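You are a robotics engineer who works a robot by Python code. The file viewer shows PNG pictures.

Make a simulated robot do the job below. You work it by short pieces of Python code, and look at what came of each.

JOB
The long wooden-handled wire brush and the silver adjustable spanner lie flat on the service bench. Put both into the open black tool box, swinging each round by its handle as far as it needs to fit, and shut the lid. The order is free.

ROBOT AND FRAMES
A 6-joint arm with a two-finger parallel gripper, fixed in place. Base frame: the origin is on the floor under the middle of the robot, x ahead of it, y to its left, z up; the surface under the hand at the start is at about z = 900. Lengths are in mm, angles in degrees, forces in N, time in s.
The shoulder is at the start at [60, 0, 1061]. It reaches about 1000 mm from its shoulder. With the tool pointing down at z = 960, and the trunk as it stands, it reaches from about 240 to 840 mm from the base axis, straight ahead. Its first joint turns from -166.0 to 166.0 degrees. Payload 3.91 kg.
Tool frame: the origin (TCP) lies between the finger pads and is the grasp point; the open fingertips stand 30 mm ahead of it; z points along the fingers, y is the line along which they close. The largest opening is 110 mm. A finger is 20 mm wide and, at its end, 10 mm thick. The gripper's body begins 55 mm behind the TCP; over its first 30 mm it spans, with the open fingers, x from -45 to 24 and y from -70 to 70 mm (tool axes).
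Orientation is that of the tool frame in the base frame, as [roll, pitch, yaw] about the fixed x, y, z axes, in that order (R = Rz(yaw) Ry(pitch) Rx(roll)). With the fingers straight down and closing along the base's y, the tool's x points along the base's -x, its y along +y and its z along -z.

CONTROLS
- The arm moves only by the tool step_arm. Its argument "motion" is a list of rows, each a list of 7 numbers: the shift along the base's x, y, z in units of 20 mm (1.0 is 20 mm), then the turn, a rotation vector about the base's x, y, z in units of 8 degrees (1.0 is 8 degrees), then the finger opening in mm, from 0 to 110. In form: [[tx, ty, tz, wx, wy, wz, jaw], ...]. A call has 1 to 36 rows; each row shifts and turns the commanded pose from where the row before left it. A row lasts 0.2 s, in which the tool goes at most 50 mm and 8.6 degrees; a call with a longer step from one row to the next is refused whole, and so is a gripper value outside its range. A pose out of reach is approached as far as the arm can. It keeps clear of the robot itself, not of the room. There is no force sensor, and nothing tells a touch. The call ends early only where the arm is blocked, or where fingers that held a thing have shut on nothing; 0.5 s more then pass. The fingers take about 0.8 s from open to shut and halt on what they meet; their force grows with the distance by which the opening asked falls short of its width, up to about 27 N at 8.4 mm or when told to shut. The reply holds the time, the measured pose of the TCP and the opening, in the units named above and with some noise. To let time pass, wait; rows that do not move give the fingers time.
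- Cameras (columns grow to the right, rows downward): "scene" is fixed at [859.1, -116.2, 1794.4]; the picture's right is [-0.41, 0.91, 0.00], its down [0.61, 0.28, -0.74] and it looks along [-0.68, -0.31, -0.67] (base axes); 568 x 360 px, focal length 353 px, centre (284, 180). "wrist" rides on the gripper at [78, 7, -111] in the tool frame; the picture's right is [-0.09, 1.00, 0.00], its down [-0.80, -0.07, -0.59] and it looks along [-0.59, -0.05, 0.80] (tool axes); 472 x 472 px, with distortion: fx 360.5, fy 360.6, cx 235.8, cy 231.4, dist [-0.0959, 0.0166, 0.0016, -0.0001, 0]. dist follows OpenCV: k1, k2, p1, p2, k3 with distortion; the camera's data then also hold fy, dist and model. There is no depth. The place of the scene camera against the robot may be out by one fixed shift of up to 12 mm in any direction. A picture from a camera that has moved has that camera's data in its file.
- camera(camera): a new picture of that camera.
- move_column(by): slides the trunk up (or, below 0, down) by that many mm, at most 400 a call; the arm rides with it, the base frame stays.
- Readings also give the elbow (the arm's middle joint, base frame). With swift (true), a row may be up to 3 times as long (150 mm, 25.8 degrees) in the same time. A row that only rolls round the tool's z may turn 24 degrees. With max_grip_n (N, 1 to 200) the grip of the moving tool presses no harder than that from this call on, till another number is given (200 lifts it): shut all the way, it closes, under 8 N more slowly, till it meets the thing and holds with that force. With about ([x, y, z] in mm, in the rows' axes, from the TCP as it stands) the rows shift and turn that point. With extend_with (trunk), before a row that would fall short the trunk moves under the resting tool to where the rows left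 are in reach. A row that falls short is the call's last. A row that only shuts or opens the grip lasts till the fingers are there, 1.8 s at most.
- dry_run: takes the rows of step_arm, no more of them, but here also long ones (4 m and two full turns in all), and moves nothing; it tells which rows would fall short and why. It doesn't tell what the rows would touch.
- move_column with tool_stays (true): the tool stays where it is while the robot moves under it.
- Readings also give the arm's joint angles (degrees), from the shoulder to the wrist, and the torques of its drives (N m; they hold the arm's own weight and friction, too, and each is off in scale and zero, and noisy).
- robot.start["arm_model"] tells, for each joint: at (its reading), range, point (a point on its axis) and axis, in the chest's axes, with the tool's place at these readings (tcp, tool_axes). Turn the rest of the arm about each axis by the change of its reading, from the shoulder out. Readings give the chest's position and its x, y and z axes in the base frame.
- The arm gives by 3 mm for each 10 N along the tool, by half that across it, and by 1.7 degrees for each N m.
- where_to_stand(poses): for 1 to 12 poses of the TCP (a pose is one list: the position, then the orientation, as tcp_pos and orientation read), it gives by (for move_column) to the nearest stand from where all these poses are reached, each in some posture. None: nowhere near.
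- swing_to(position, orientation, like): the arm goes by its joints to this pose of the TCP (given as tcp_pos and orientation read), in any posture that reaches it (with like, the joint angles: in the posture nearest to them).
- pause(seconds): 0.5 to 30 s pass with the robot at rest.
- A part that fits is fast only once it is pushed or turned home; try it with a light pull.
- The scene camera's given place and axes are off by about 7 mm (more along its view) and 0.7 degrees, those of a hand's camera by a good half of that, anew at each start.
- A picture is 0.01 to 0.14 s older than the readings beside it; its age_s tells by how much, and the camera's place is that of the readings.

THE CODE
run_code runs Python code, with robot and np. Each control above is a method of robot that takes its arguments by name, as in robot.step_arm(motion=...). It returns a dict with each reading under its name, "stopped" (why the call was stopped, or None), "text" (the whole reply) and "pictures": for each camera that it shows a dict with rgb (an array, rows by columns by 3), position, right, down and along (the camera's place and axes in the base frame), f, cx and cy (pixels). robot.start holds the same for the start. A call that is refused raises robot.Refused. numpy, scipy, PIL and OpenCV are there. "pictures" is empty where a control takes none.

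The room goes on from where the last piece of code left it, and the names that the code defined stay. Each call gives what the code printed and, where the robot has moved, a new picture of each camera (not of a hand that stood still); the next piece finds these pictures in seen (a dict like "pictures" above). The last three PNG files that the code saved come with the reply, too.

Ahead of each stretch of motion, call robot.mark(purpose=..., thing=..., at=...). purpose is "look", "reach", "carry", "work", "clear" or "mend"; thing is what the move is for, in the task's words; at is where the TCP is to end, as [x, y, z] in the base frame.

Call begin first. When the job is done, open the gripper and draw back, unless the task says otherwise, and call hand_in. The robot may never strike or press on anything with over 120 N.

Request:
begin()

```text
The code runs in /workdir/runs/start0.
time_s: 0.0
tcp_pos: [132.1, -334.9, 1344.1]
orientation: [-179.9, 0.0, 180.0]
finger_gap: 110.0
joint angles: [66.8, 3.4, 0.0, 69.9, 0.0, 106.8, -66.8]
joint torques: [-1.1, -7.69, -0.09, -9.4, -0.92, 0.06, 0.0]
elbow: [50.4, 20.8, 1493.5]
trunk travel left (down, up): [-476.0, 64.0]
chest position: [-0.4, -0.5, 1060.5]
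chest axes: [[1.0, -0.0002, 0.0003], [0.0002, 1.0, 0.0007], [-0.0003, -0.0007, 1.0]]
at 0 s; pictures: scene, wrist
```

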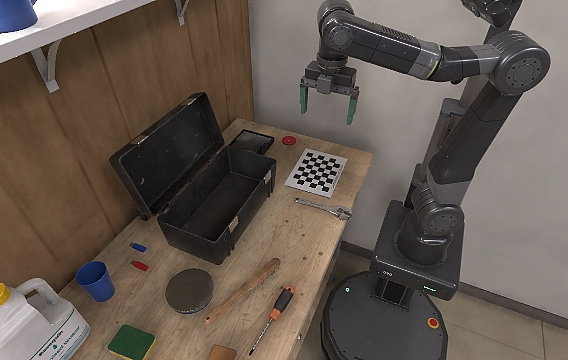

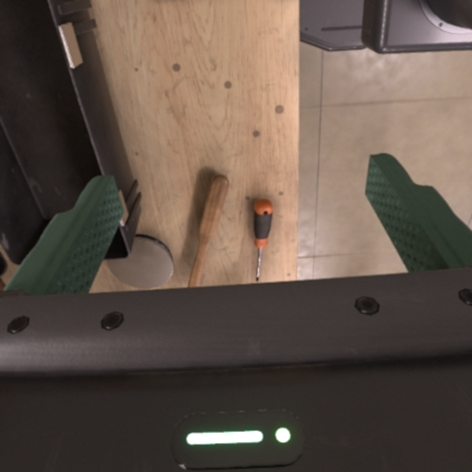

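```python
import cv2, json
from PIL import Image
st=robot.start
print(st.keys())
for k,v in st.items():
    if k not in('pictures',): print(k, v)
for c,p in st['pictures'].items():
    print(c,{k:v for k,v in p.items() if k!='rgb'})
def up(rgb,box,s,name):
    x0,y0,x1,y1=box
    im=cv2.resize(np.ascontiguousarray(rgb[y0:y1,x0:x1]),None,fx=s,fy=s,interpolation=cv2.INTER_CUBIC)
    Image.fromarray(im).save(name)
S0=st['pictures']['scene'];W0=st['pictures']['wrist']
up(S0['rgb'],(90,80,380,360),4,'a.png')
up(W0['rgb'],(0,0,472,472),2,'b.png')
```

```text
dict_keys(['stopped', 'text', 'time_s', 'tcp_pos', 'orientation', 'finger_gap', 'joint angles', 'joint torques', 'elbow', 'trunk travel left (down, up)', 'chest position', 'chest axes', 'pictures', 'arm_model'])
stopped None
text time_s: 0.0
tcp_pos: [132.1, -334.9, 1344.1]
orientation: [-179.9, 0.0, 180.0]
finger_gap: 110.0
joint angles: [66.8, 3.4, 0.0, 69.9, 0.0, 106.8, -66.8]
joint torques: [-1.1, -7.69, -0.09, -9.4, -0.92, 0.06, 0.0]
elbow: [50.4, 20.8, 1493.5]
trunk travel left (down, up): [-476.0, 64.0]
chest position: [-0.4, -0.5, 1060.5]
chest axes: [[1.0, -0.0002, 0.0003], [0.0002, 1.0, 0.0007], [-0.0003, -0.0007, 1.0]]
time_s 0.0
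tcp_pos [132.1, -334.9, 1344.1]
orientation [-179.9, 0.0, 180.0]
finger_gap 110.0
joint angles [66.8, 3.4, 0.0, 69.9, 0.0, 106.8, -66.8]
joint torques [-1.1, -7.69, -0.09, -9.4, -0.92, 0.06, 0.0]
elbow [50.4, 20.8, 1493.5]
trunk travel left (down, up) [-476.0, 64.0]
chest position [-0.4, -0.5, 1060.5]
chest axes [[1.0, -0.0002, 0.0003], [0.0002, 1.0, 0.0007], [-0.0003, -0.0007, 1.0]]
arm_model {'at': [66.83, 3.36, 0.0, 69.89, 0.0, 106.75, -66.82], 'range': [[-164.0, 164.0], [-84.0, 118.0], [0.0, 0.0], [2.0, 152.0], [-164.0, 164.0], [-115.0, 115.0], [-172.0, 172.0]], 'point': [[60.3, 0.6, -179.9], [60.3, 0.8, 0.1], [63.4, -6.1, 128.9], [50.8, 23.8, 432.3], [99.8, -90.9, 417.7], [132.2, -332.0, 488.3], [132.2, -332.0, 418.3]], 'axis': [[-0.0003, -0.0007, -1.0], [0.9194, 0.3934, -0.0006], [0.0, 0.0, 0.0], [0.9194, 0.3934, -0.0006], [0.3769, -0.8802, 0.2886], [0.9194, 0.3934, -0.0006], [-0.0004, -0.0006, -1.0]], 'slides': [False, False, False, False, False, False, False], 'tcp': [132.2, -332.1, 283.3], 'tool_axes': [[-1.0, 0.0002, 0.0004], [0.0002, 1.0, -0.0006], [-0.0004, -0.0006, -1.0]]}
scene {'position': array([ 859.1, -116.2, 1794.4]), 'right': array([-0.4139,  0.9103,  0.    ]), 'down': array([ 0.6093,  0.277 , -0.7429]), 'along': array([-0.6763, -0.3075, -0.6694]), 'f': 352.6, 'cx': 284.0, 'cy': 180.0, 'age_s': 0.024}
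wrist {'position': array([  51.4, -326.5, 1454.3]), 'right': array([0.0885, 0.9961, 0.001 ]), 'down': array([ 0.8008, -0.0718,  0.5945]), 'along': array([ 0.5923, -0.0518, -0.8041]), 'f': 360.5, 'cx': 235.8, 'cy': 231.4, 'fy': 360.6, 'dist': array([-0.0959,  0.0166,  0.0016, -0.0001,  0.    ]), 'model': 'radial', 'age_s': 0.041}
at 0 s; pictures: a.png, b.png
```

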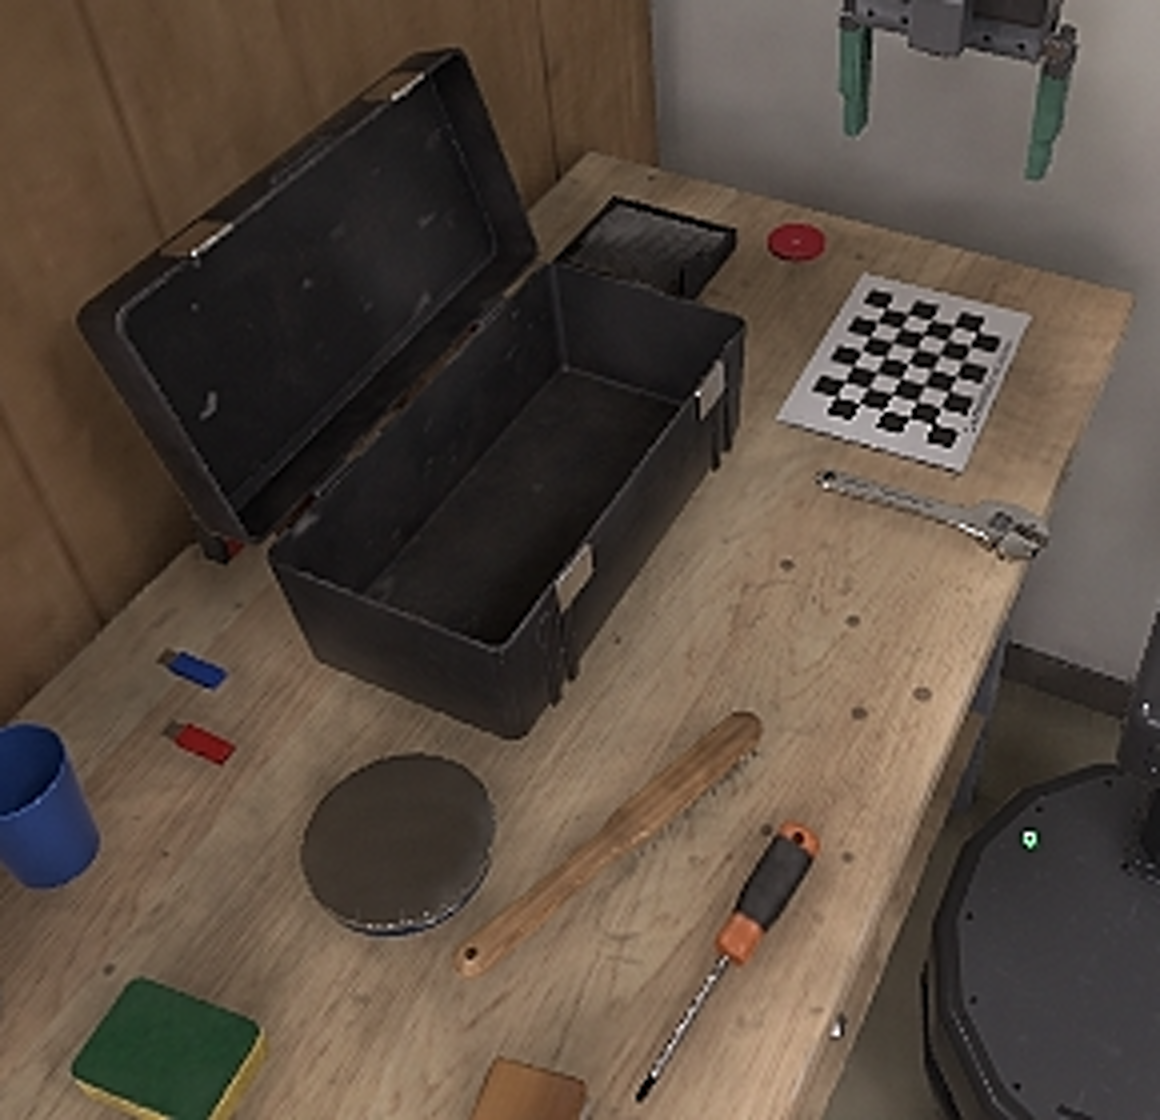

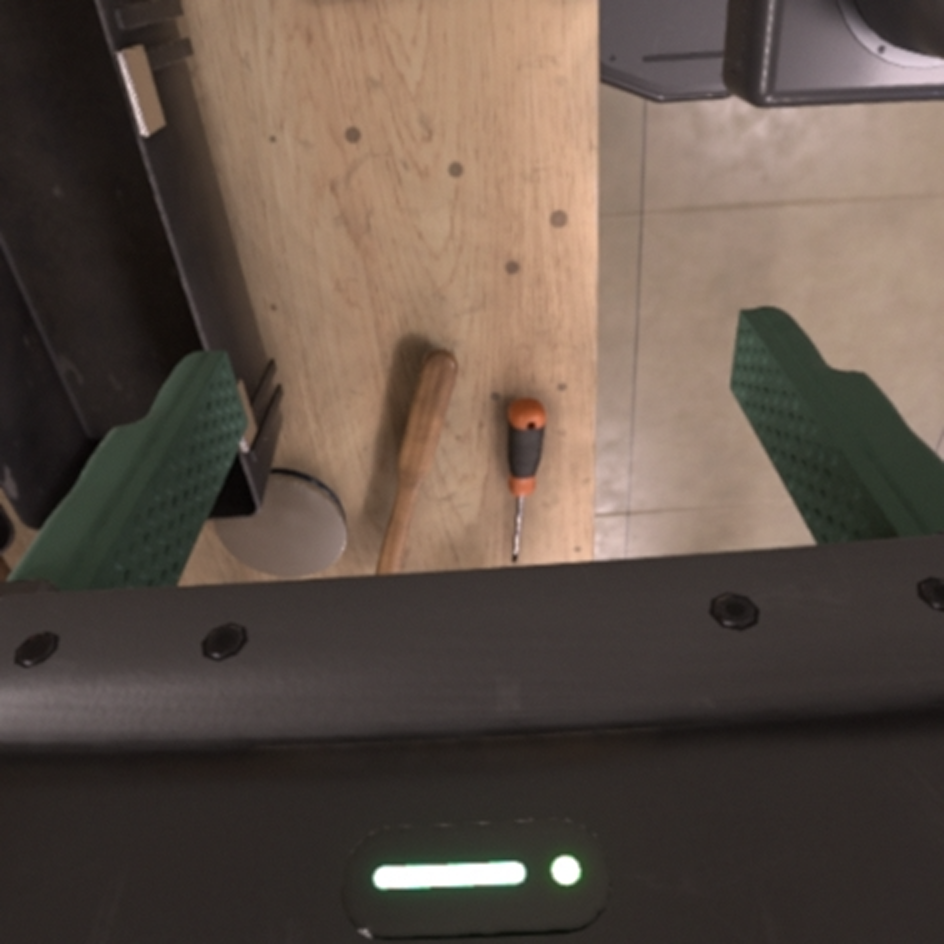

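```python
from scipy.spatial.transform import Rotation as Rot
def ray(p,u,v):
    if 'dist' in p:
        K=np.array([[p['f'],0,p['cx']],[0,p['fy'],p['cy']],[0,0,1]])
        x,y=cv2.undistortPoints(np.array([[[u,v]]],float),K,np.array(p['dist']))[0,0]
    else:
        x,y=(u-p['cx'])/p['f'],(v-p['cy'])/p['f']
    d=np.array(p['along'])+x*np.array(p['right'])+y*np.array(p['down'])
    return np.array(p['position'],float),d/np.linalg.norm(d)
def onz(p,u,v,z):
    o,d=ray(p,u,v); return o+d*(z-o[2])/d[2]
def proj(p,P):
    P=np.atleast_2d(np.array(P,float))-p['position']
    x=P@p['right']/(P@p['along']);y=P@p['down']/(P@p['along'])
    if 'dist' in p:
        k1,k2,p1,p2,k3=p['dist'];r2=x*x+y*y;f=1+k1*r2+k2*r2*r2+k3*r2**3
        x,y=x*f+2*p1*x*y+p2*(r2+2*x*x),y*f+p1*(r2+2*y*y)+2*p2*x*y
    return np.c_[p['cx']+p['f']*x,p['cy']+p.get('fy',p['f'])*y]
def tri(obs):
    A=np.zeros((3,3));b=np.zeros(3);R=[ray(*o) for o in obs]
    for o,d in R:
        M=np.eye(3)-np.outer(d,d);A+=M;b+=M@o
    X=np.linalg.solve(A,b)
    return X,[round(float(np.linalg.norm(np.cross(X-o,d))),1) for o,d in R]
def avg(cam,n=8):
    ps=[robot.camera(camera=cam)['pictures'][cam] for i in range(n)]
    p=dict(ps[-1]);p['rgb']=np.mean([q['rgb'].astype(float) for q in ps],0)
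    for k in('position','right','down','along'): p[k]=np.mean([q[k] for q in ps],0)
    return p
def view(p,box,s,name,gamma=1.0,grid=10,pts=None,lines=None):
    x0,y0,x1,y1=box
    im=(np.clip(np.asarray(p['rgb'],float)/255,0,1)**gamma*255).astype(np.float32)
    im=cv2.resize(np.ascontiguousarray(im[y0:y1,x0:x1]),None,fx=s,fy=s,interpolation=cv2.INTER_CUBIC).clip(0,255).astype(np.uint8)
    f=lambda u,v:(int(round((u-x0+.5)*s-.5)),int(round((v-y0+.5)*s-.5)))
    if grid:
        for u in range(-(-x0//grid)*grid,x1,grid):
            a=f(u,y0);cv2.line(im,(a[0],0),(a[0],8),(255,255,0),1);cv2.putText(im,str(u),(a[0]-12,20),0,.38,(255,255,0),1)
        for v in range(-(-y0//grid)*grid,y1,grid):
            a=f(x0,v);cv2.line(im,(0,a[1]),(8,a[1]),(255,255,0),1);cv2.putText(im,str(v),(10,a[1]+4),0,.38,(255,255,0),1)
            for u in range(-(-x0//grid)*grid,x1,grid): cv2.circle(im,f(u,v),1,(0,255,255),-1)
    if pts is not None:
        for u,v in proj(p,pts): cv2.circle(im,f(u,v),3,(255,0,0),1)
    if lines is not None:
        for L in lines:
            L=np.array(L,float)
            for a,b in zip(L[:-1],L[1:]):
                q=np.linspace(a,b,12)
                q=q[(q-p['position'])@p['along']>20]
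                if len(q)<2: continue
                uv=proj(p,q)
                for i in range(len(uv)-1):
                    if np.abs(uv[i:i+2]).max()<2000: cv2.line(im,f(*uv[i]),f(*uv[i+1]),(0,255,0),1)
    Image.fromarray(im).save(name)
np.set_printoptions(precision=1,suppress=True)
S0=avg('scene');W0=avg('wrist')
view(S0,(100,80,290,275),6,'a.png',.6)
view(S0,(190,180,365,360),6,'b.png',1)
view(W0,(0,0,320,300),4,'c.png',.7,20)
```

```text
at 0 s; pictures: a.png, b.png, c.png
```

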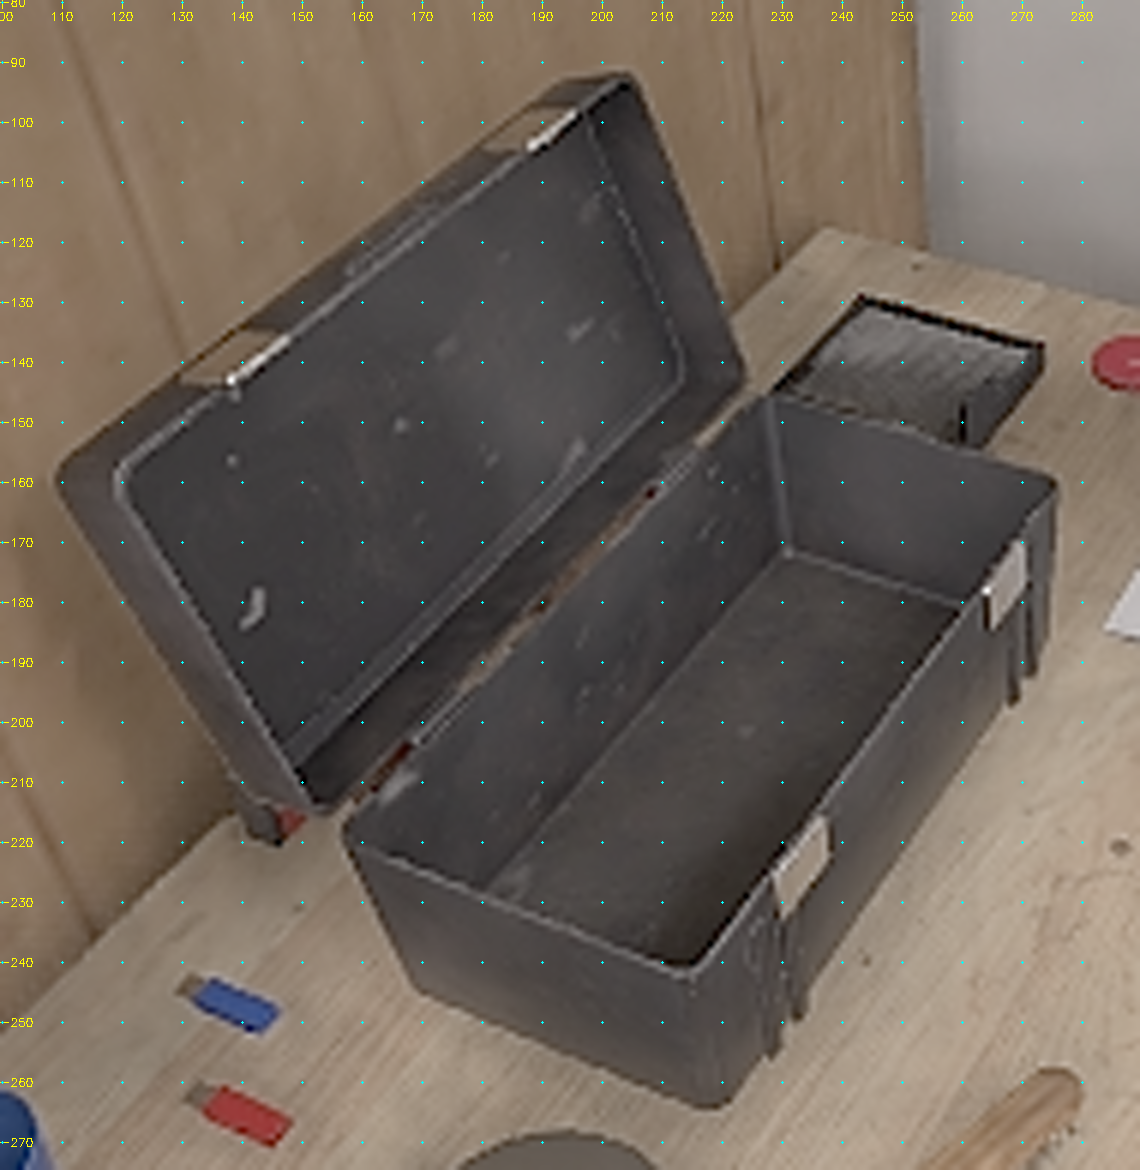

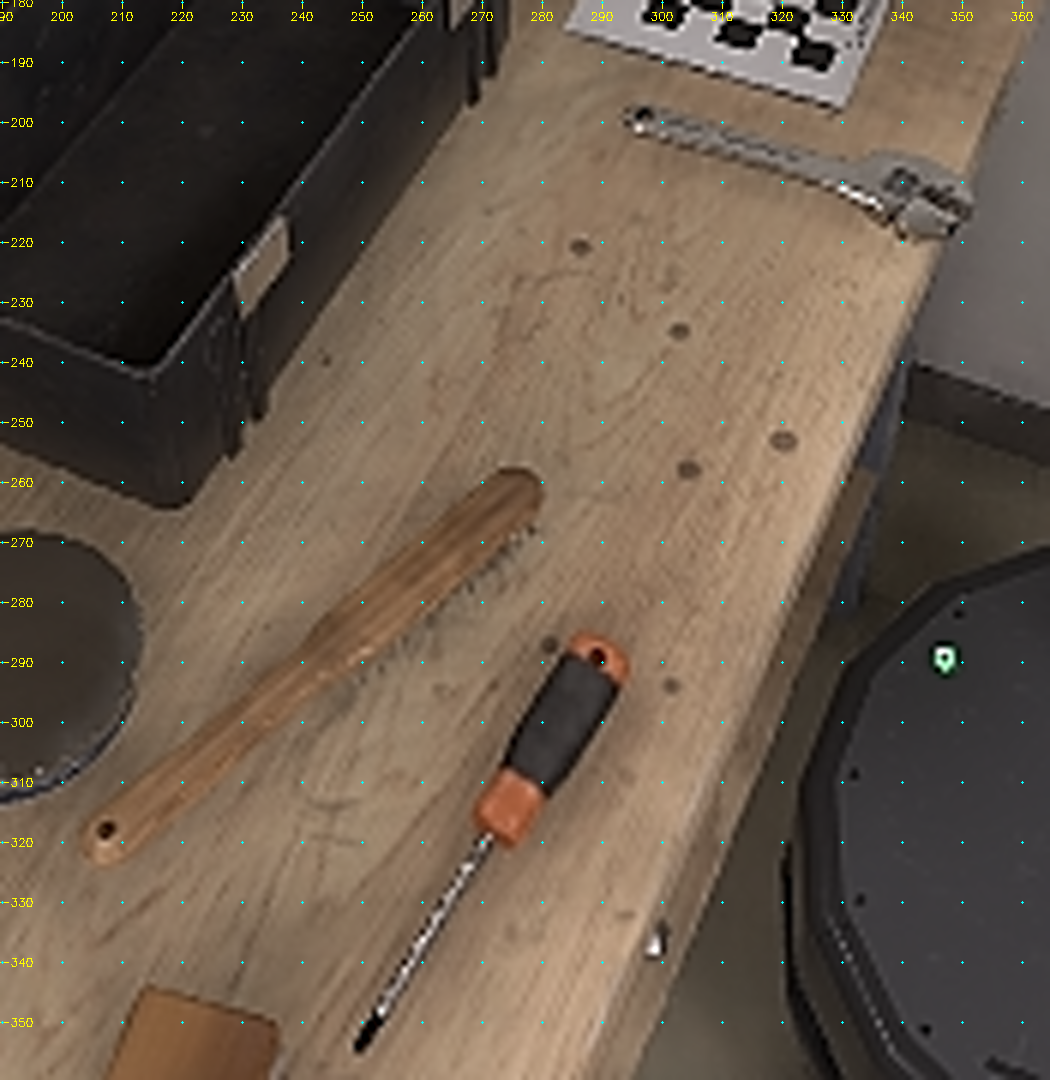

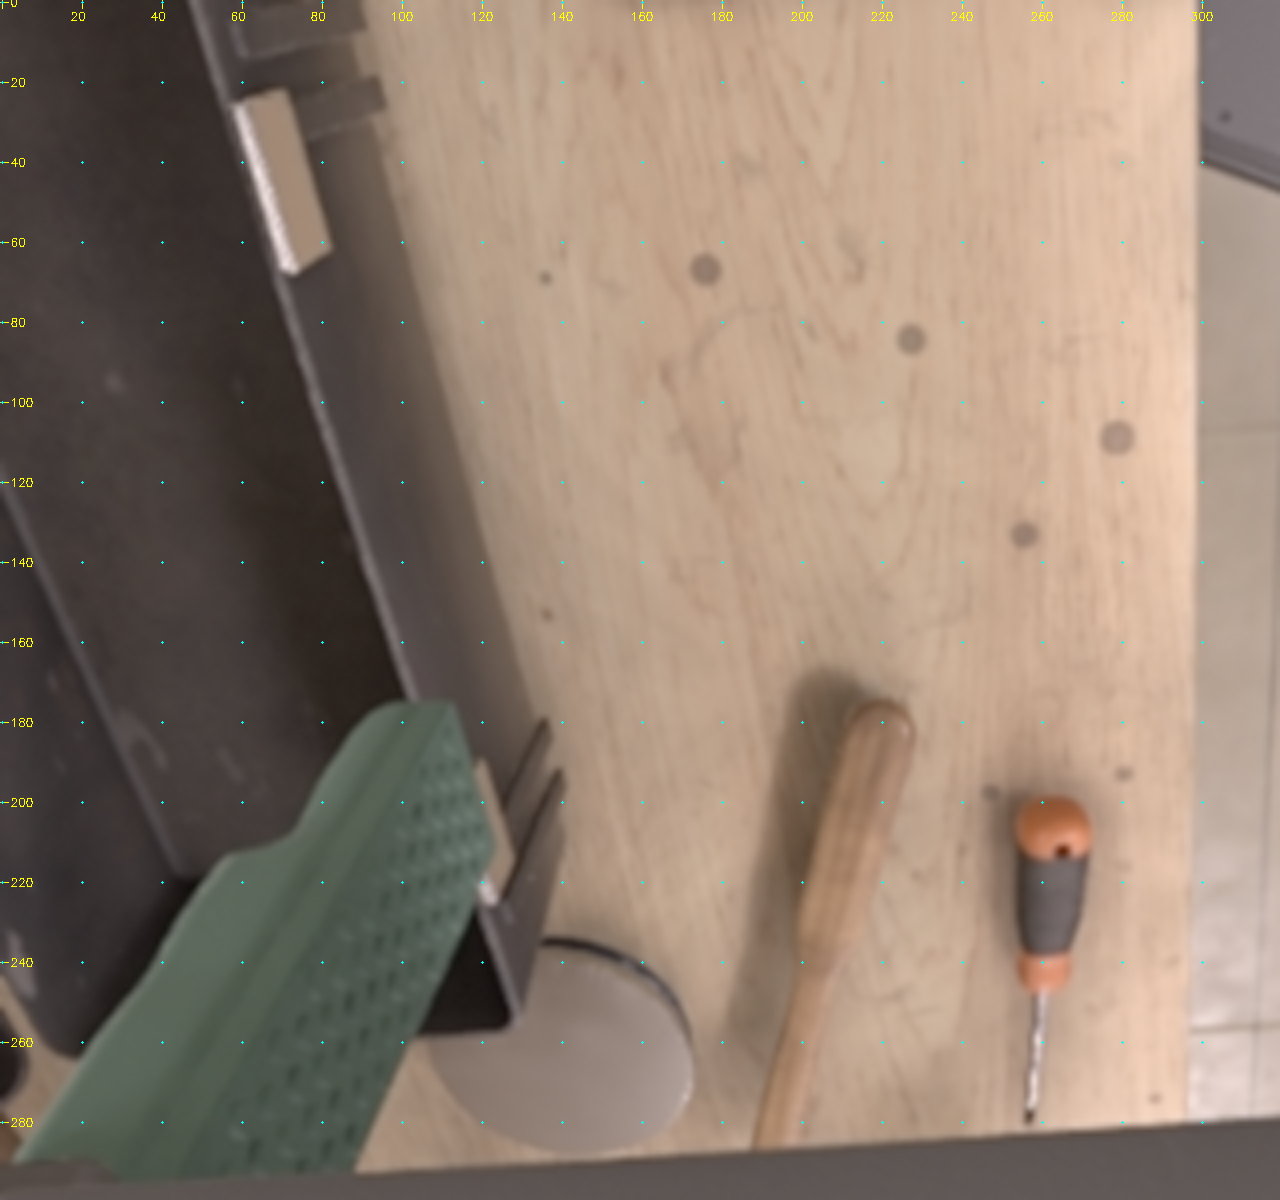

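```python
pairs={'k1':((286.4,220.8),(175.8,66.8)),'k2':((302.9,234.8),(227.3,84.2)),'k3':((320.2,253.1),(278.9,108.8)),'k4':((304.4,257.9),(255.6,133.2)),'k5':((301.6,293.9),(280.4,193.0)),'k6':((244,239.6),(136.3,153.2)),'k7':((281.3,287.1),(247.4,197.8)),
'sdtip':((249.3,354.6),(256.6,280)),'sdhole':((289.2,289.2),(265.1,212.1)),
'brushtip':((277.5,259.3),(222,175.5)),
'rimFR':((214.5,242.3),(129,257)),'latch1':((263.8,178),(71.5,67.5)),'latch1b':((269.3,170.3),(59,25.5)),'latch2':((228.8,225.3),(122,225)),'rib1':((268.7,197.3),(95.5,26)),'rib3':((232.8,249.8),(136,179)),'rib4':((228.5,256.2),(139.5,191.5))}
for k,(a,b) in pairs.items(): print(k,*tri([(S0,*a),(W0,*b)]),onz(S0,*a,900),onz(W0,*b,900))
print(proj(S0,[[132,-335-60,1314],[132,-335+60,1314]]))
view(S0,(280,60,380,140),10,'a.png',.8,pts=[[132,-335-60,1314],[132,-335+60,1314]])
view(S0,(280,180,365,235),12,'b.png',1)
```

```text
k1 [ 152.6 -424.1  917.6] [4.4, 4.4] [ 138.5 -435.   900. ] [ 155.  -422.8  900. ]
k2 [ 183.7 -353.5  917.2] [3.7, 3.7] [ 171. -362.  900.] [ 187.  -350.7  900. ]
k3 [ 226.5 -279.9  916.5] [3.4, 3.4] [ 215.5 -286.3  900. ] [ 230.9 -275.   900. ]
k4 [ 262.2 -316.9  915.8] [3.4, 3.4] [ 252.2 -324.   900. ] [ 267.5 -313.3  900. ]
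k5 [ 374.5 -280.1  914.4] [3.2, 3.2] [ 367.2 -285.9  900. ] [ 382.2 -275.7  900. ]
k6 [ 278.1 -512.8  915.9] [5.1, 5.1] [ 266.9 -525.7  900. ] [ 283.5 -512.9  900. ]
k7 [ 379.1 -338.5  915. ] [4.0, 4.0] [ 371.4 -346.4  900. ] [ 387.  -334.9  900. ]
sdtip [ 576.3 -332.7  917. ] [3.4, 3.4] [ 571.2 -340.3  900. ] [ 591.7 -329.5  900. ]
sdhole [ 392.  -309.6  944.3] [3.4, 3.4] [ 368.2 -323.3  900. ] [ 420.5 -304.6  900. ]
brushtip [ 317.7 -377.   943.2] [5.7, 5.7] [ 290.6 -396.3  900. ] [ 338.5 -375.3  900. ]
rimFR [ 397.3 -527.2 1033.6] [4.5, 4.5] [ 315.  -605.5  900. ] [ 504.7 -584.5  900. ]
latch1 [ 116.9 -519.7 1040. ] [5.4, 5.4] [ -23.  -601.9  900. ] [ 138.1 -577.   900. ]
latch1b [  73.8 -520.8 1038.2] [6.0, 6.0] [ -72.3 -602.8  900. ] [  80.4 -576.7  900. ]
latch2 [ 333.5 -519.8 1038.6] [5.2, 5.2] [ 235.6 -600.8  900. ] [ 425.1 -576.7  900. ]
rib1 [  86.9 -521.   926. ] [4.9, 4.9] [  62.8 -538.7  900. ] [  87.9 -525.1  900. ]
rib3 [ 325.4 -525.6  914. ] [5.1, 5.1] [ 316.2 -537.8  900. ] [ 331.1 -525.2  900. ]
rib4 [ 350.6 -525.8  913.1] [5.0, 5.0] [ 342.4 -537.5  900. ] [ 356.3 -525.2  900. ]
[[302.5 115.9]
 [348.  126.8]]
at 0 s; pictures: a.png, b.png
```

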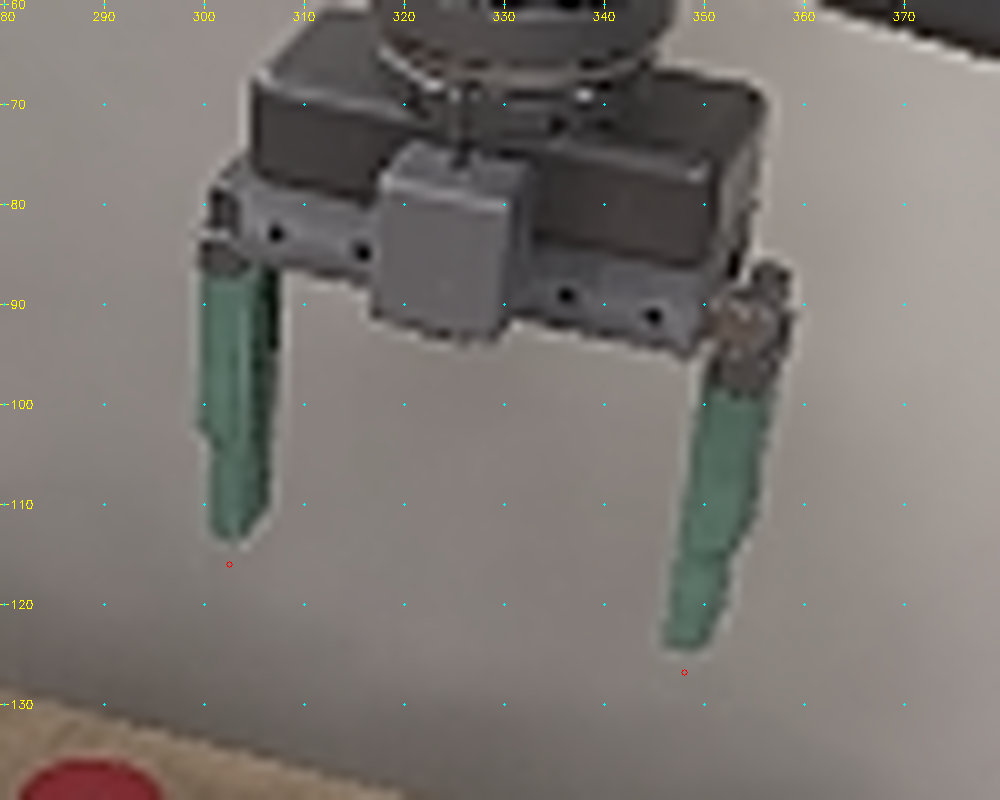

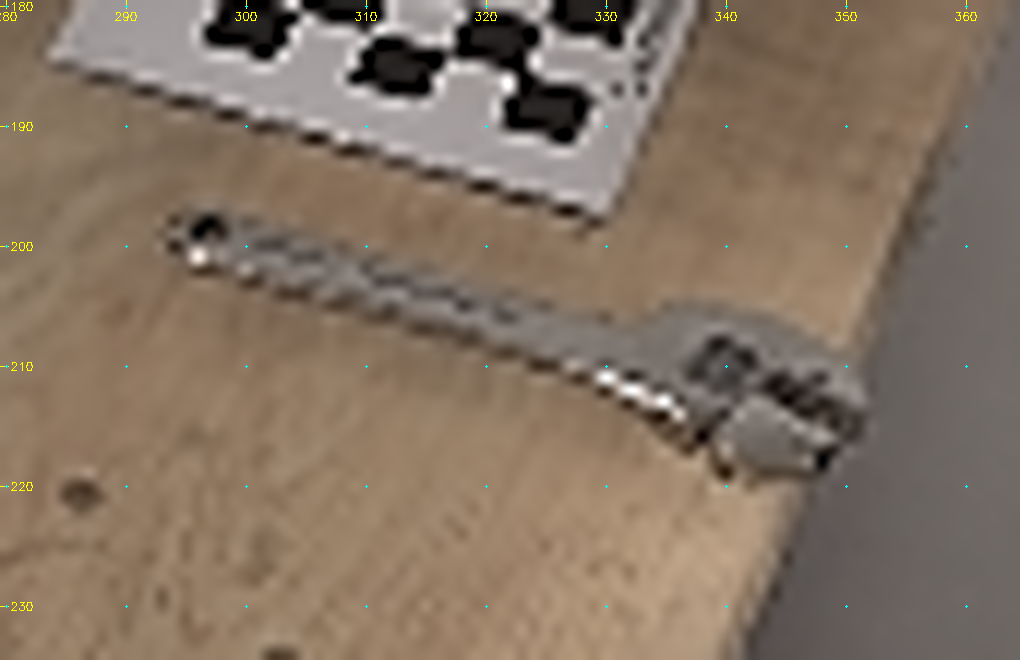

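```python
from scipy.optimize import least_squares
def corr(p,d):
    q=dict(p);A=np.c_[p['right'],p['down'],p['along']]
    U,_,Vt=np.linalg.svd(A);A=U@Vt
    q['position']=np.array(p['position'])+A@d[:3]
    B=A@Rot.from_rotvec(np.radians(d[3:6])).as_matrix()
    q['right'],q['down'],q['along']=B.T
    return q
V={'S':S0,'W0':W0}
OBS={k:{'S':a,'W0':b} for k,(a,b) in pairs.items() if k not in('brushtip','rib1')}
BENCH={'k1','k2','k3','k4','k5','k6','k7'}
KNOWN=[('S',[132,-335-59,1314],(303,112.7),1.0),('S',[132,-335+59,1314],(348.2,123.7),1.0)]
def BA(zs=4,verbose=True):
    global C,PT,ZB,dS,dW
    names=list(OBS)
    x0=np.r_[np.zeros(12),900,np.concatenate([tri([(V[v],*uv) for v,uv in OBS[n].items()])[0] for n in names])]
    def res(x):
        C={v:corr(p,x[:6] if v[0]=='S' else x[6:12]) for v,p in V.items()}
        r=[x[:3]/8,x[3:6]/.5,x[6:9]/3,x[9:12]/.3,[(x[12]-900)/zs]]
        P=x[13:].reshape(-1,3)
        for v in V:
            idx=[i for i,n in enumerate(names) if v in OBS[n]]
            if not idx: continue
            w=np.array([.4 if names[i] in BENCH else 1.0 for i in idx])[:,None]
            r.append(((proj(C[v],P[idx])-np.array([OBS[names[i]][v] for i in idx]))/w).ravel())
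        r.append([(P[i,2]-x[12])/.2 for i,n in enumerate(names) if n in BENCH])
        for v,X,uv,s in KNOWN: r.append((proj(C[v],X)[0]-uv)/s)
        return np.concatenate(r)
    s=least_squares(res,x0,loss='soft_l1');x=s.x
    dS,dW,ZB=x[:6],x[6:12],x[12]
    C={v:corr(p,x[:6] if v[0]=='S' else x[6:12]) for v,p in V.items()}
    PT=dict(zip(names,x[13:].reshape(-1,3)))
    print('dS',dS.round(2).tolist(),'dW',dW.round(2).tolist(),'ZB',ZB,'cost',s.cost)
    if verbose:
        for n in names: print(n,PT[n],{v:(proj(C[v],PT[n])[0]-uv).round(1).tolist() for v,uv in OBS[n].items()})
BA()
S=C['S']
zr=PT['rimFR'][2]
for n,uv,z in [('spanner hole',(296.6,198.6),908),('sp neck',(328,208),908),('sp tip',(351,216),910),('brush hole',(207.4,318),920),('brush hole',(207.4,318),935),('brush tip',(277.5,259.3),930),('brush neck',(241,292),930),
 ('rimFR',(214.5,242.3),zr),('rimBR',(156,219),zr),('rimBL',(227.5,145),zr),('rimFL',(276.5,160),zr),('botFR',(219,265),900),('botBR',(169,244.5),900),('inBL',(231,171.5),903),('bench corner',(237,117),900),('bench back',(100,252),900),('bench back',(138,215),900),('bench front',(373,153),900)]:
    print(n,onz(S,*uv,z))
print(tri([(C['S'],277.5,259.3),(C['W0'],222,175.5)]))
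```

```text
dS [-3.05, 2.51, -1.32, -0.41, 0.21, -0.22] dW [-2.45, -0.36, -0.41, 0.13, -0.13, -0.12] ZB 902.0533175756399 cost 2.110711576999554
k1 [ 152.5 -426.4  902. ] {'S': [0.1, -0.1], 'W0': [-0.0, 0.0]}
k2 [ 184.4 -354.5  902. ] {'S': [-0.0, -0.1], 'W0': [0.0, 0.0]}
k3 [ 228.  -279.3  902.1] {'S': [0.1, -0.0], 'W0': [-0.0, 0.0]}
k4 [ 264.4 -317.2  902. ] {'S': [-0.1, -0.1], 'W0': [0.0, 0.0]}
k5 [ 378.3 -279.7  902.1] {'S': [-0.1, -0.0], 'W0': [0.1, -0.0]}
k6 [ 280.5 -516.1  902.1] {'S': [-0.0, 0.1], 'W0': [-0.0, -0.0]}
k7 [ 383.1 -338.8  902.1] {'S': [0.1, 0.2], 'W0': [-0.1, -0.1]}
sdtip [ 582.1 -332.9  906.3] {'S': [-0.2, -0.1], 'W0': [0.2, -0.1]}
sdhole [ 396.1 -309.6  932.8] {'S': [-0.0, -0.0], 'W0': [0.0, -0.0]}
rimFR [ 401.2 -530.  1024.2] {'S': [-0.1, -0.1], 'W0': [0.1, -0.0]}
latch1 [ 116.6 -523.6 1026.8] {'S': [0.2, 0.1], 'W0': [-0.1, 0.0]}
latch1b [  72.2 -524.9 1023.9] {'S': [0.4, 0.3], 'W0': [-0.1, 0.1]}
latch2 [ 336.8 -522.4 1028.5] {'S': [0.2, 0.1], 'W0': [-0.1, 0.1]}
rib3 [ 328.4 -528.7  901.2] {'S': [0.0, 0.0], 'W0': [-0.0, 0.0]}
rib4 [ 353.9 -528.8  900.6] {'S': [-0.0, -0.0], 'W0': [0.0, -0.0]}
spanner hole [  48.8 -433.9  908. ]
sp neck [  45.3 -318.6  908. ]
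sp tip [  49.6 -236.1  910. ]
brush hole [ 551.5 -470.3  920. ]
brush hole [ 556.9 -464.2  935. ]
brush tip [ 320.5 -380.1  930. ]
brush neck [ 456.2 -424.7  930. ]
rimFR [ 401.3 -529.7 1024.2]
rimBR [ 400.7 -727.9 1024.2]
rimBL [   9.7 -725.9 1024.2]
rimFL [  12.8 -528.1 1024.2]
botFR [ 392.3 -538.4  900. ]
botBR [ 393.3 -720.5  900. ]
inBL [  15.3 -721.4  903. ]
bench corner [-333.4 -897.   900. ]
bench back [ 504.2 -894.   900. ]
bench back [ 337.2 -893.2  900. ]
bench front [-331.8 -254.   900. ]
(array([ 320.8, -378.1,  930.6]), [1.8, 1.8])
at 0 s; pictures: none, as the robot has not moved
```

```python
def onax(p,u,v,ax,val):
    o,d=ray(p,u,v); return o+d*(val-o[ax])/d[ax]
for n,uv,x in [('lid rim top R',(118.5,158.5),401),('lid rim bot R',(152.5,216),401),('lid out top R',(108.5,159),397),('lid out bot R',(139,208),397),('lid rim top L',(205,92),11),('lid rim bot L',(224,143),11),('lid out top L',(194,93),14),('in top L',(197,99),15),('in bot L',(213.5,141),15),
('latchR a',(138,143.3),337),('latchR b',(148,136),293),('latchR c',(129,141),337),('latchL a',(187.5,104.3),117),('latchL b',(196,98.3),72)]:
    print(n,onax(S,*uv,0,x))
for n,uv in [('bracket bottom',(52,92)),('bracket top',(32,52)),('bracket2 bottom',(182,25)),('shelf back',(0,63))]:
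    print(n,onax(S,*uv,1,-900))
view(S,(0,0,260,180),4,'a.png',.8,20)
view(S,(100,85,230,225),8,'b.png',.5,10)
view(S,(195,250,290,330),12,'c.png',.9,10)
```

```text
lid rim top R [ 401.  -785.3 1228.3]
lid rim bot R [ 401.  -737.6 1032.8]
lid out top R [ 397.  -831.4 1208. ]
lid out bot R [ 397.  -788.  1039.9]
lid rim top L [  11.  -787.4 1222.5]
lid rim bot L [  11.  -739.1 1029.9]
lid out top L [  14.  -831.2 1210.3]
in top L [  15.  -822.3 1190.4]
in bot L [  15.  -781.5 1028.5]
latchR a [ 337.  -776.2 1235.9]
latchR b [ 293.  -782.5 1229.1]
latchR c [ 337.  -807.5 1233.7]
latchL a [ 117.  -777.7 1235.3]
latchL b [  72.  -778.4 1232.6]
bracket bottom [ 416.8 -900.  1395.8]
bracket top [ 418.  -900.  1489.2]
bracket2 bottom [ -70.5 -900.  1394.5]
shelf back [ 486.4 -900.  1492.8]
at 0 s; pictures: a.png, b.png, c.png
```

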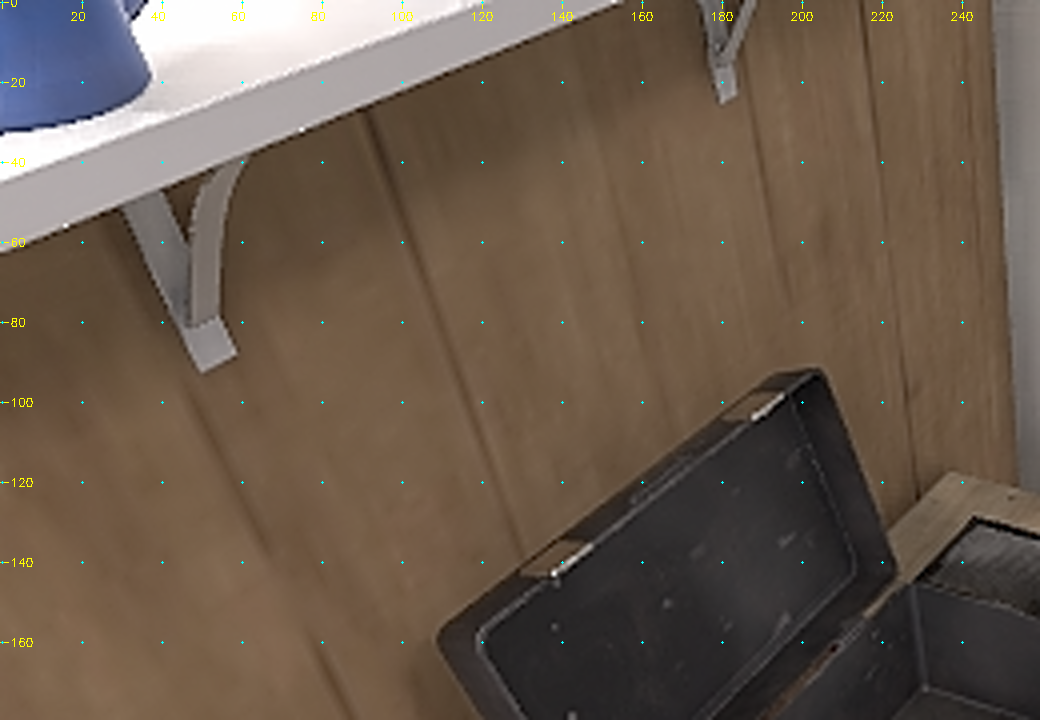

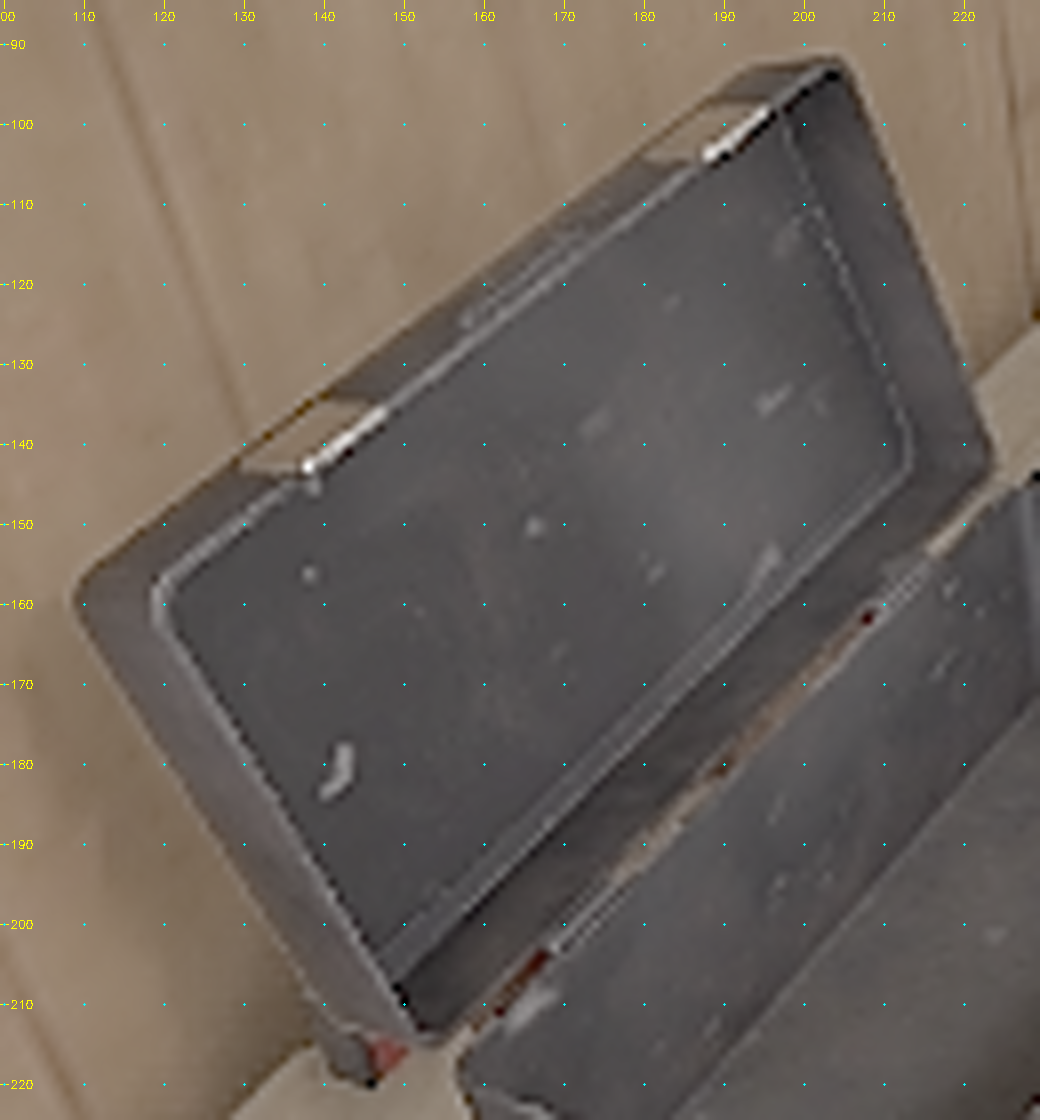

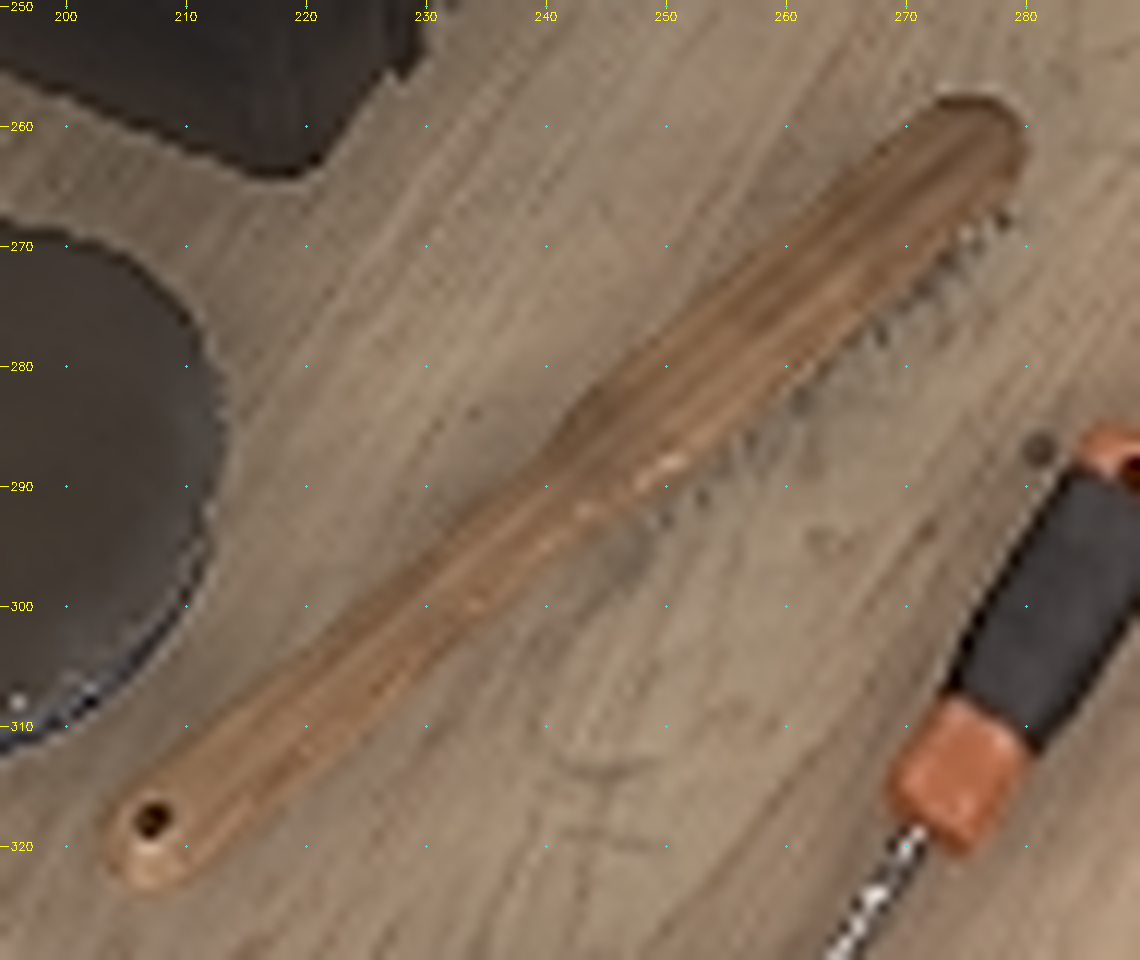

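```python
from scipy.spatial.transform import Slerp
from scipy.ndimage import gaussian_filter1d
def Rz(yaw): return Rot.from_euler('xyz',[180,0,yaw],degrees=True)
CMD=[np.array([132.1,-334.9,1344.1]),Rz(180),110.]
def plan(wps,vmax=42,wmax=7.5,blend=0.8,ramp=2.0,start=None):
    W=[start or CMD]+[[np.array(p,float),r,float(g)] for p,r,g in wps]
    T=[0]
    for a,b in zip(W[:-1],W[1:]):
        T.append(T[-1]+max(np.linalg.norm(b[0]-a[0])/vmax,np.degrees((b[1]*a[1].inv()).magnitude())/wmax,1e-3))
    T=np.array(T);dt=.02;t=np.linspace(0,T[-1],int(T[-1]/dt)+2)
    P=np.c_[[np.interp(t,T,[w[0][i] for w in W]) for i in range(3)]].T
    rv=(Slerp(T,Rot.concatenate([w[1] for w in W]))(t)*W[0][1].inv()).as_rotvec()
    X=np.c_[P,rv,np.interp(t,T,[w[2] for w in W])]
    if blend and len(W)>2:
        m=len(t)-1
        Xp=np.r_[2*X[0]-X[:0:-1],X,2*X[-1]-X[-2::-1]]
        X=gaussian_filter1d(Xp,blend/dt,axis=0,mode='nearest',truncate=min(3,m/(blend/dt)))[m:m+len(t)]
    n=int(np.ceil(T[-1]+ramp));k=np.arange(n)+.5
    v=np.minimum(1,np.minimum(k,n-k)/max(ramp,1e-3));s=np.r_[0,np.cumsum(v)];s*=T[-1]/s[-1]
    Y=np.c_[[np.interp(s,t,X[:,i]) for i in range(7)]].T
    return [[y[:3],Rot.from_rotvec(y[3:6])*W[0][1],float(np.clip(y[6],0,110))] for y in Y]
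def rows_of(poses):
    return [[*((b[0]-a[0])/20).tolist(),*(np.degrees((b[1]*a[1].inv()).as_rotvec())/8).tolist(),b[2]] for a,b in zip(poses[:-1],poses[1:])]
def show(r):
    print({k:r[k] for k in('stopped','time_s','tcp_pos','orientation','finger_gap','joint angles','joint torques','chest position')})
def run(poses,**kw):
    global CMD,LAST
    r=robot.step_arm(motion=rows_of(poses),**kw);LAST=r
    CMD=list(poses[-1]);show(r);print('cmd',CMD[0],CMD[1].as_euler('xyz',degrees=True))
    if r['stopped']: print(r['text'])
    return r
ps=plan([([47,-335,1030],Rz(90),55)])
print(len(ps),robot.dry_run(motion=rows_of(ps))['text'])
robot.mark(purpose='reach',thing='silver adjustable spanner',at=[47,-335,935])
r=run(ps)
W1=avg('wrist',5)
view(corr(W1,dW),(0,0,472,320),3,'a.png',1,20,pts=[[48.8,-433.9,908],[45.3,-318.6,908],[49.6,-236,910]])
```

```text
16 every row is in reach
{'stopped': None, 'time_s': 4.1, 'tcp_pos': [47.5, -332.5, 1029.8], 'orientation': [179.8, -0.3, 90.3], 'finger_gap': 56.1, 'joint angles': [80.8, 15.4, 0.0, 110.7, 0.2, 54.1, 8.8], 'joint torques': [-1.09, -10.39, -0.01, -7.09, -0.74, 0.16, -0.02], 'chest position': [-0.6, -0.7, 1060.5]}
cmd [  47. -335. 1030.] [180.   0.  90.]
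at 4 s; pictures: scene, wrist, a.png
```

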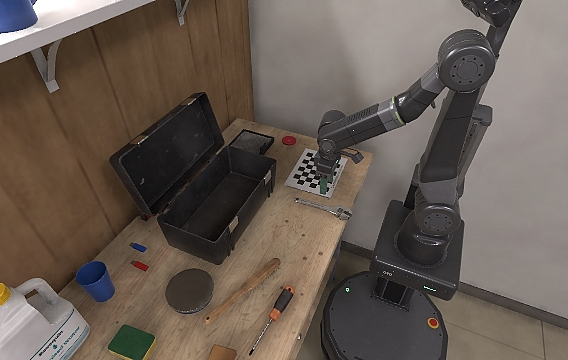

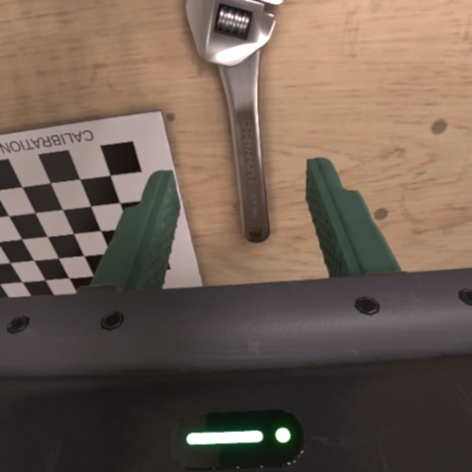

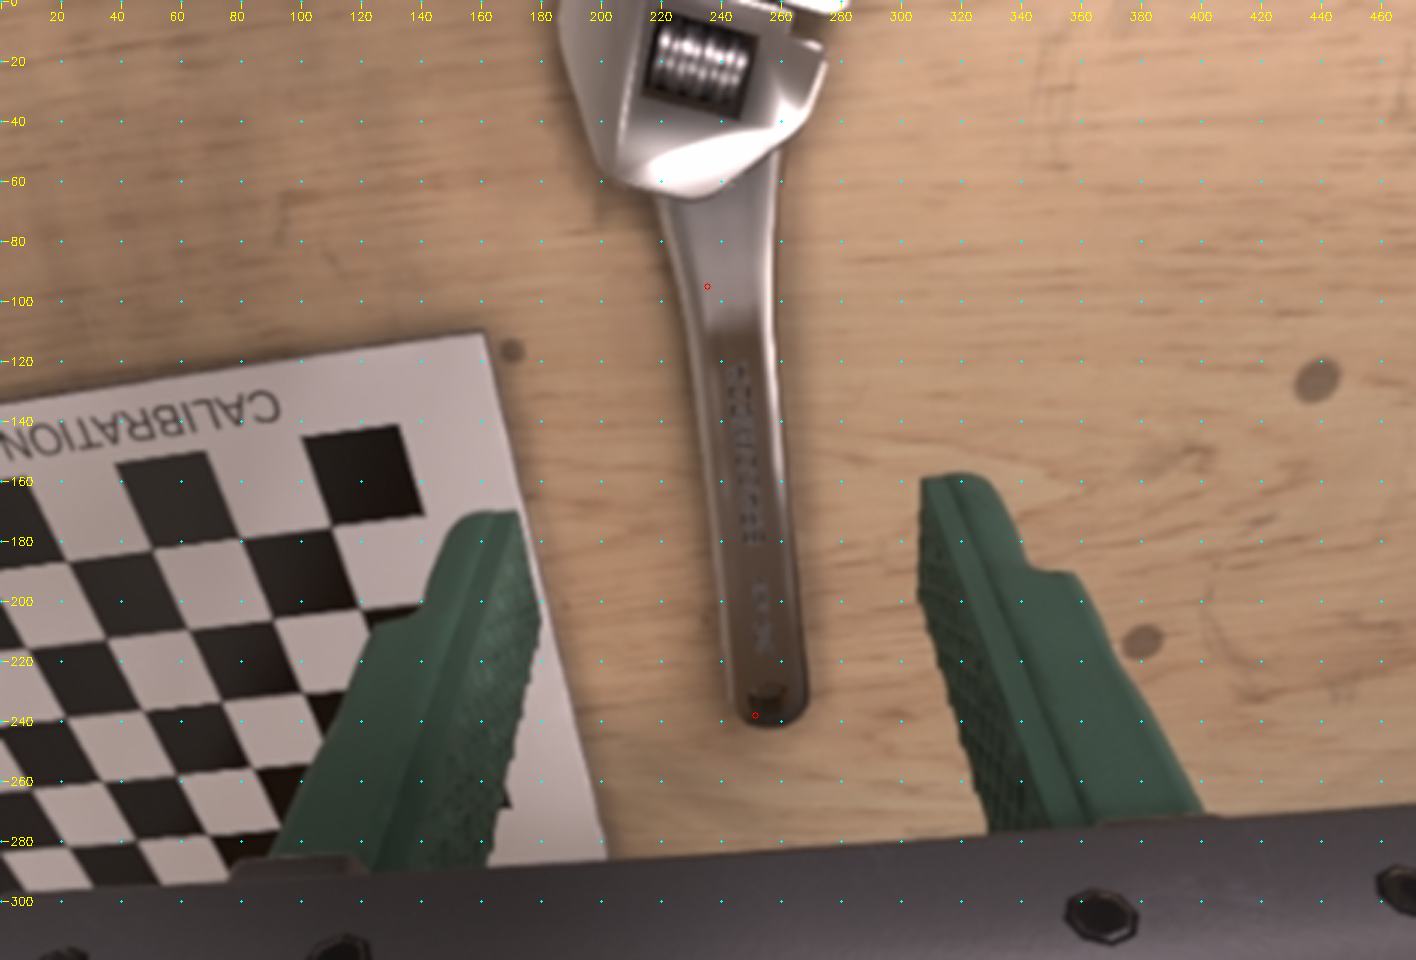

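```python
V['W1']=W1
OBS['k1']['W1']=(380.5,213.2);OBS['k2']['W1']=(438.7,126.4)
OBS['sphole']={'S':(296.6,198.6),'W1':(255.5,233.5)}
OBS['card']={'S':(330,197.3),'W1':(161,110)}
BA(zs=8)
w=C['W1']
for uv in[(255.5,233.5),(256,242),(218,66),(258,66),(227,100),(258,100),(233,140),(261,140),(242,220),(268,220),(186,5),(275,20)]: print(uv,onz(w,*uv,908))
print(r['tcp_pos'],W1['position'])
rr=robot.camera(camera='wrist');print(rr['text'])
Rm=Rot.from_euler('xyz',r['orientation'],degrees=True)
for g in(-28,28):
    for x in (-7,7): print(g,x,proj(w,np.array(r['tcp_pos'])+Rm.apply([x,g,30])),proj(W1,np.array(r['tcp_pos'])+Rm.apply([x,g,30])))
view(corr(seen['scene'],dS),(280,110,400,235),8,'a.png',.7,10,pts=[np.array(r['tcp_pos'])+Rm.apply([0,g,30]) for g in(-33,33)])
```

```text
dS [-4.19, 2.2, -6.21, -0.51, 0.26, -0.21] dW [-1.99, 1.81, -0.39, 0.02, -0.04, -0.06] ZB 902.6203816276914 cost 2.992477113103168
k1 [ 155.7 -425.   902.6] {'S': [0.1, -0.1], 'W0': [0.2, 0.1], 'W1': [-0.0, 0.1]}
k2 [ 187.5 -353.5  902.6] {'S': [-0.1, -0.1], 'W0': [-0.1, 0.0], 'W1': [0.0, -0.1]}
k3 [ 231.3 -277.9  902.6] {'S': [0.1, -0.0], 'W0': [-0.0, 0.0]}
k4 [ 267.8 -315.8  902.6] {'S': [-0.1, -0.1], 'W0': [0.0, 0.0]}
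k5 [ 382.  -278.3  902.6] {'S': [-0.1, 0.0], 'W0': [0.1, -0.1]}
k6 [ 283.8 -515.1  902.6] {'S': [-0.0, 0.1], 'W0': [-0.0, -0.0]}
k7 [ 386.8 -337.6  902.6] {'S': [0.1, 0.2], 'W0': [-0.1, -0.1]}
sdtip [ 586.2 -331.7  907.5] {'S': [-0.2, -0.0], 'W0': [0.1, -0.0]}
sdhole [ 399.7 -308.4  933.6] {'S': [-0.0, -0.0], 'W0': [0.0, -0.0]}
rimFR [ 404.6 -529.3 1025. ] {'S': [-0.1, -0.1], 'W0': [0.0, -0.0]}
latch1 [ 119.4 -522.8 1027.3] {'S': [0.2, 0.1], 'W0': [-0.1, 0.0]}
latch1b [  74.9 -524.  1024.4] {'S': [0.4, 0.2], 'W0': [-0.1, 0.0]}
latch2 [ 340.  -521.7 1029.2] {'S': [0.2, 0.1], 'W0': [-0.1, 0.0]}
rib3 [ 331.8 -527.8  901.7] {'S': [0.0, 0.0], 'W0': [-0.0, 0.0]}
rib4 [ 357.4 -527.9  901.1] {'S': [0.0, 0.0], 'W0': [-0.0, 0.0]}
sphole [  53.2 -431.8  909.5] {'S': [0.1, 0.1], 'W1': [-0.0, 0.0]}
card [  -3.5 -326.6  908.2] {'S': [0.2, 0.2], 'W1': [0.0, 0.1]}
(255.5, 233.5) [  53.2 -432.9  908. ]
(256, 242) [  53.2 -441.7  908. ]
(218, 66) [  36.9 -302.6  908. ]
(258, 66) [  61.5 -304.6  908. ]
(227, 100) [  40.4 -324.1  908. ]
(258, 100) [  60.4 -325.7  908. ]
(233, 140) [  41.9 -351.7  908. ]
(261, 140) [  61.1 -353.3  908. ]
(242, 220) [  43.2 -418.8  908. ]
(268, 220) [  63.8 -420.5  908. ]
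(186, 5) [  22.3 -267.3  908. ]
(275, 20) [  72.7 -279.4  908. ]
[47.5, -332.5, 1029.8] [  53.6 -256.6 1142.4]
taken
-28 -7 [[181.5 194.4]] [[176.8 198.2]]
-28 7 [[176.  167.1]] [[171. 171.]]
28 -7 [[303.3 185.3]] [[298.9 188.9]]
28 7 [[303.9 157. ]] [[299.2 160.8]]
at 4 s; pictures: a.png
```

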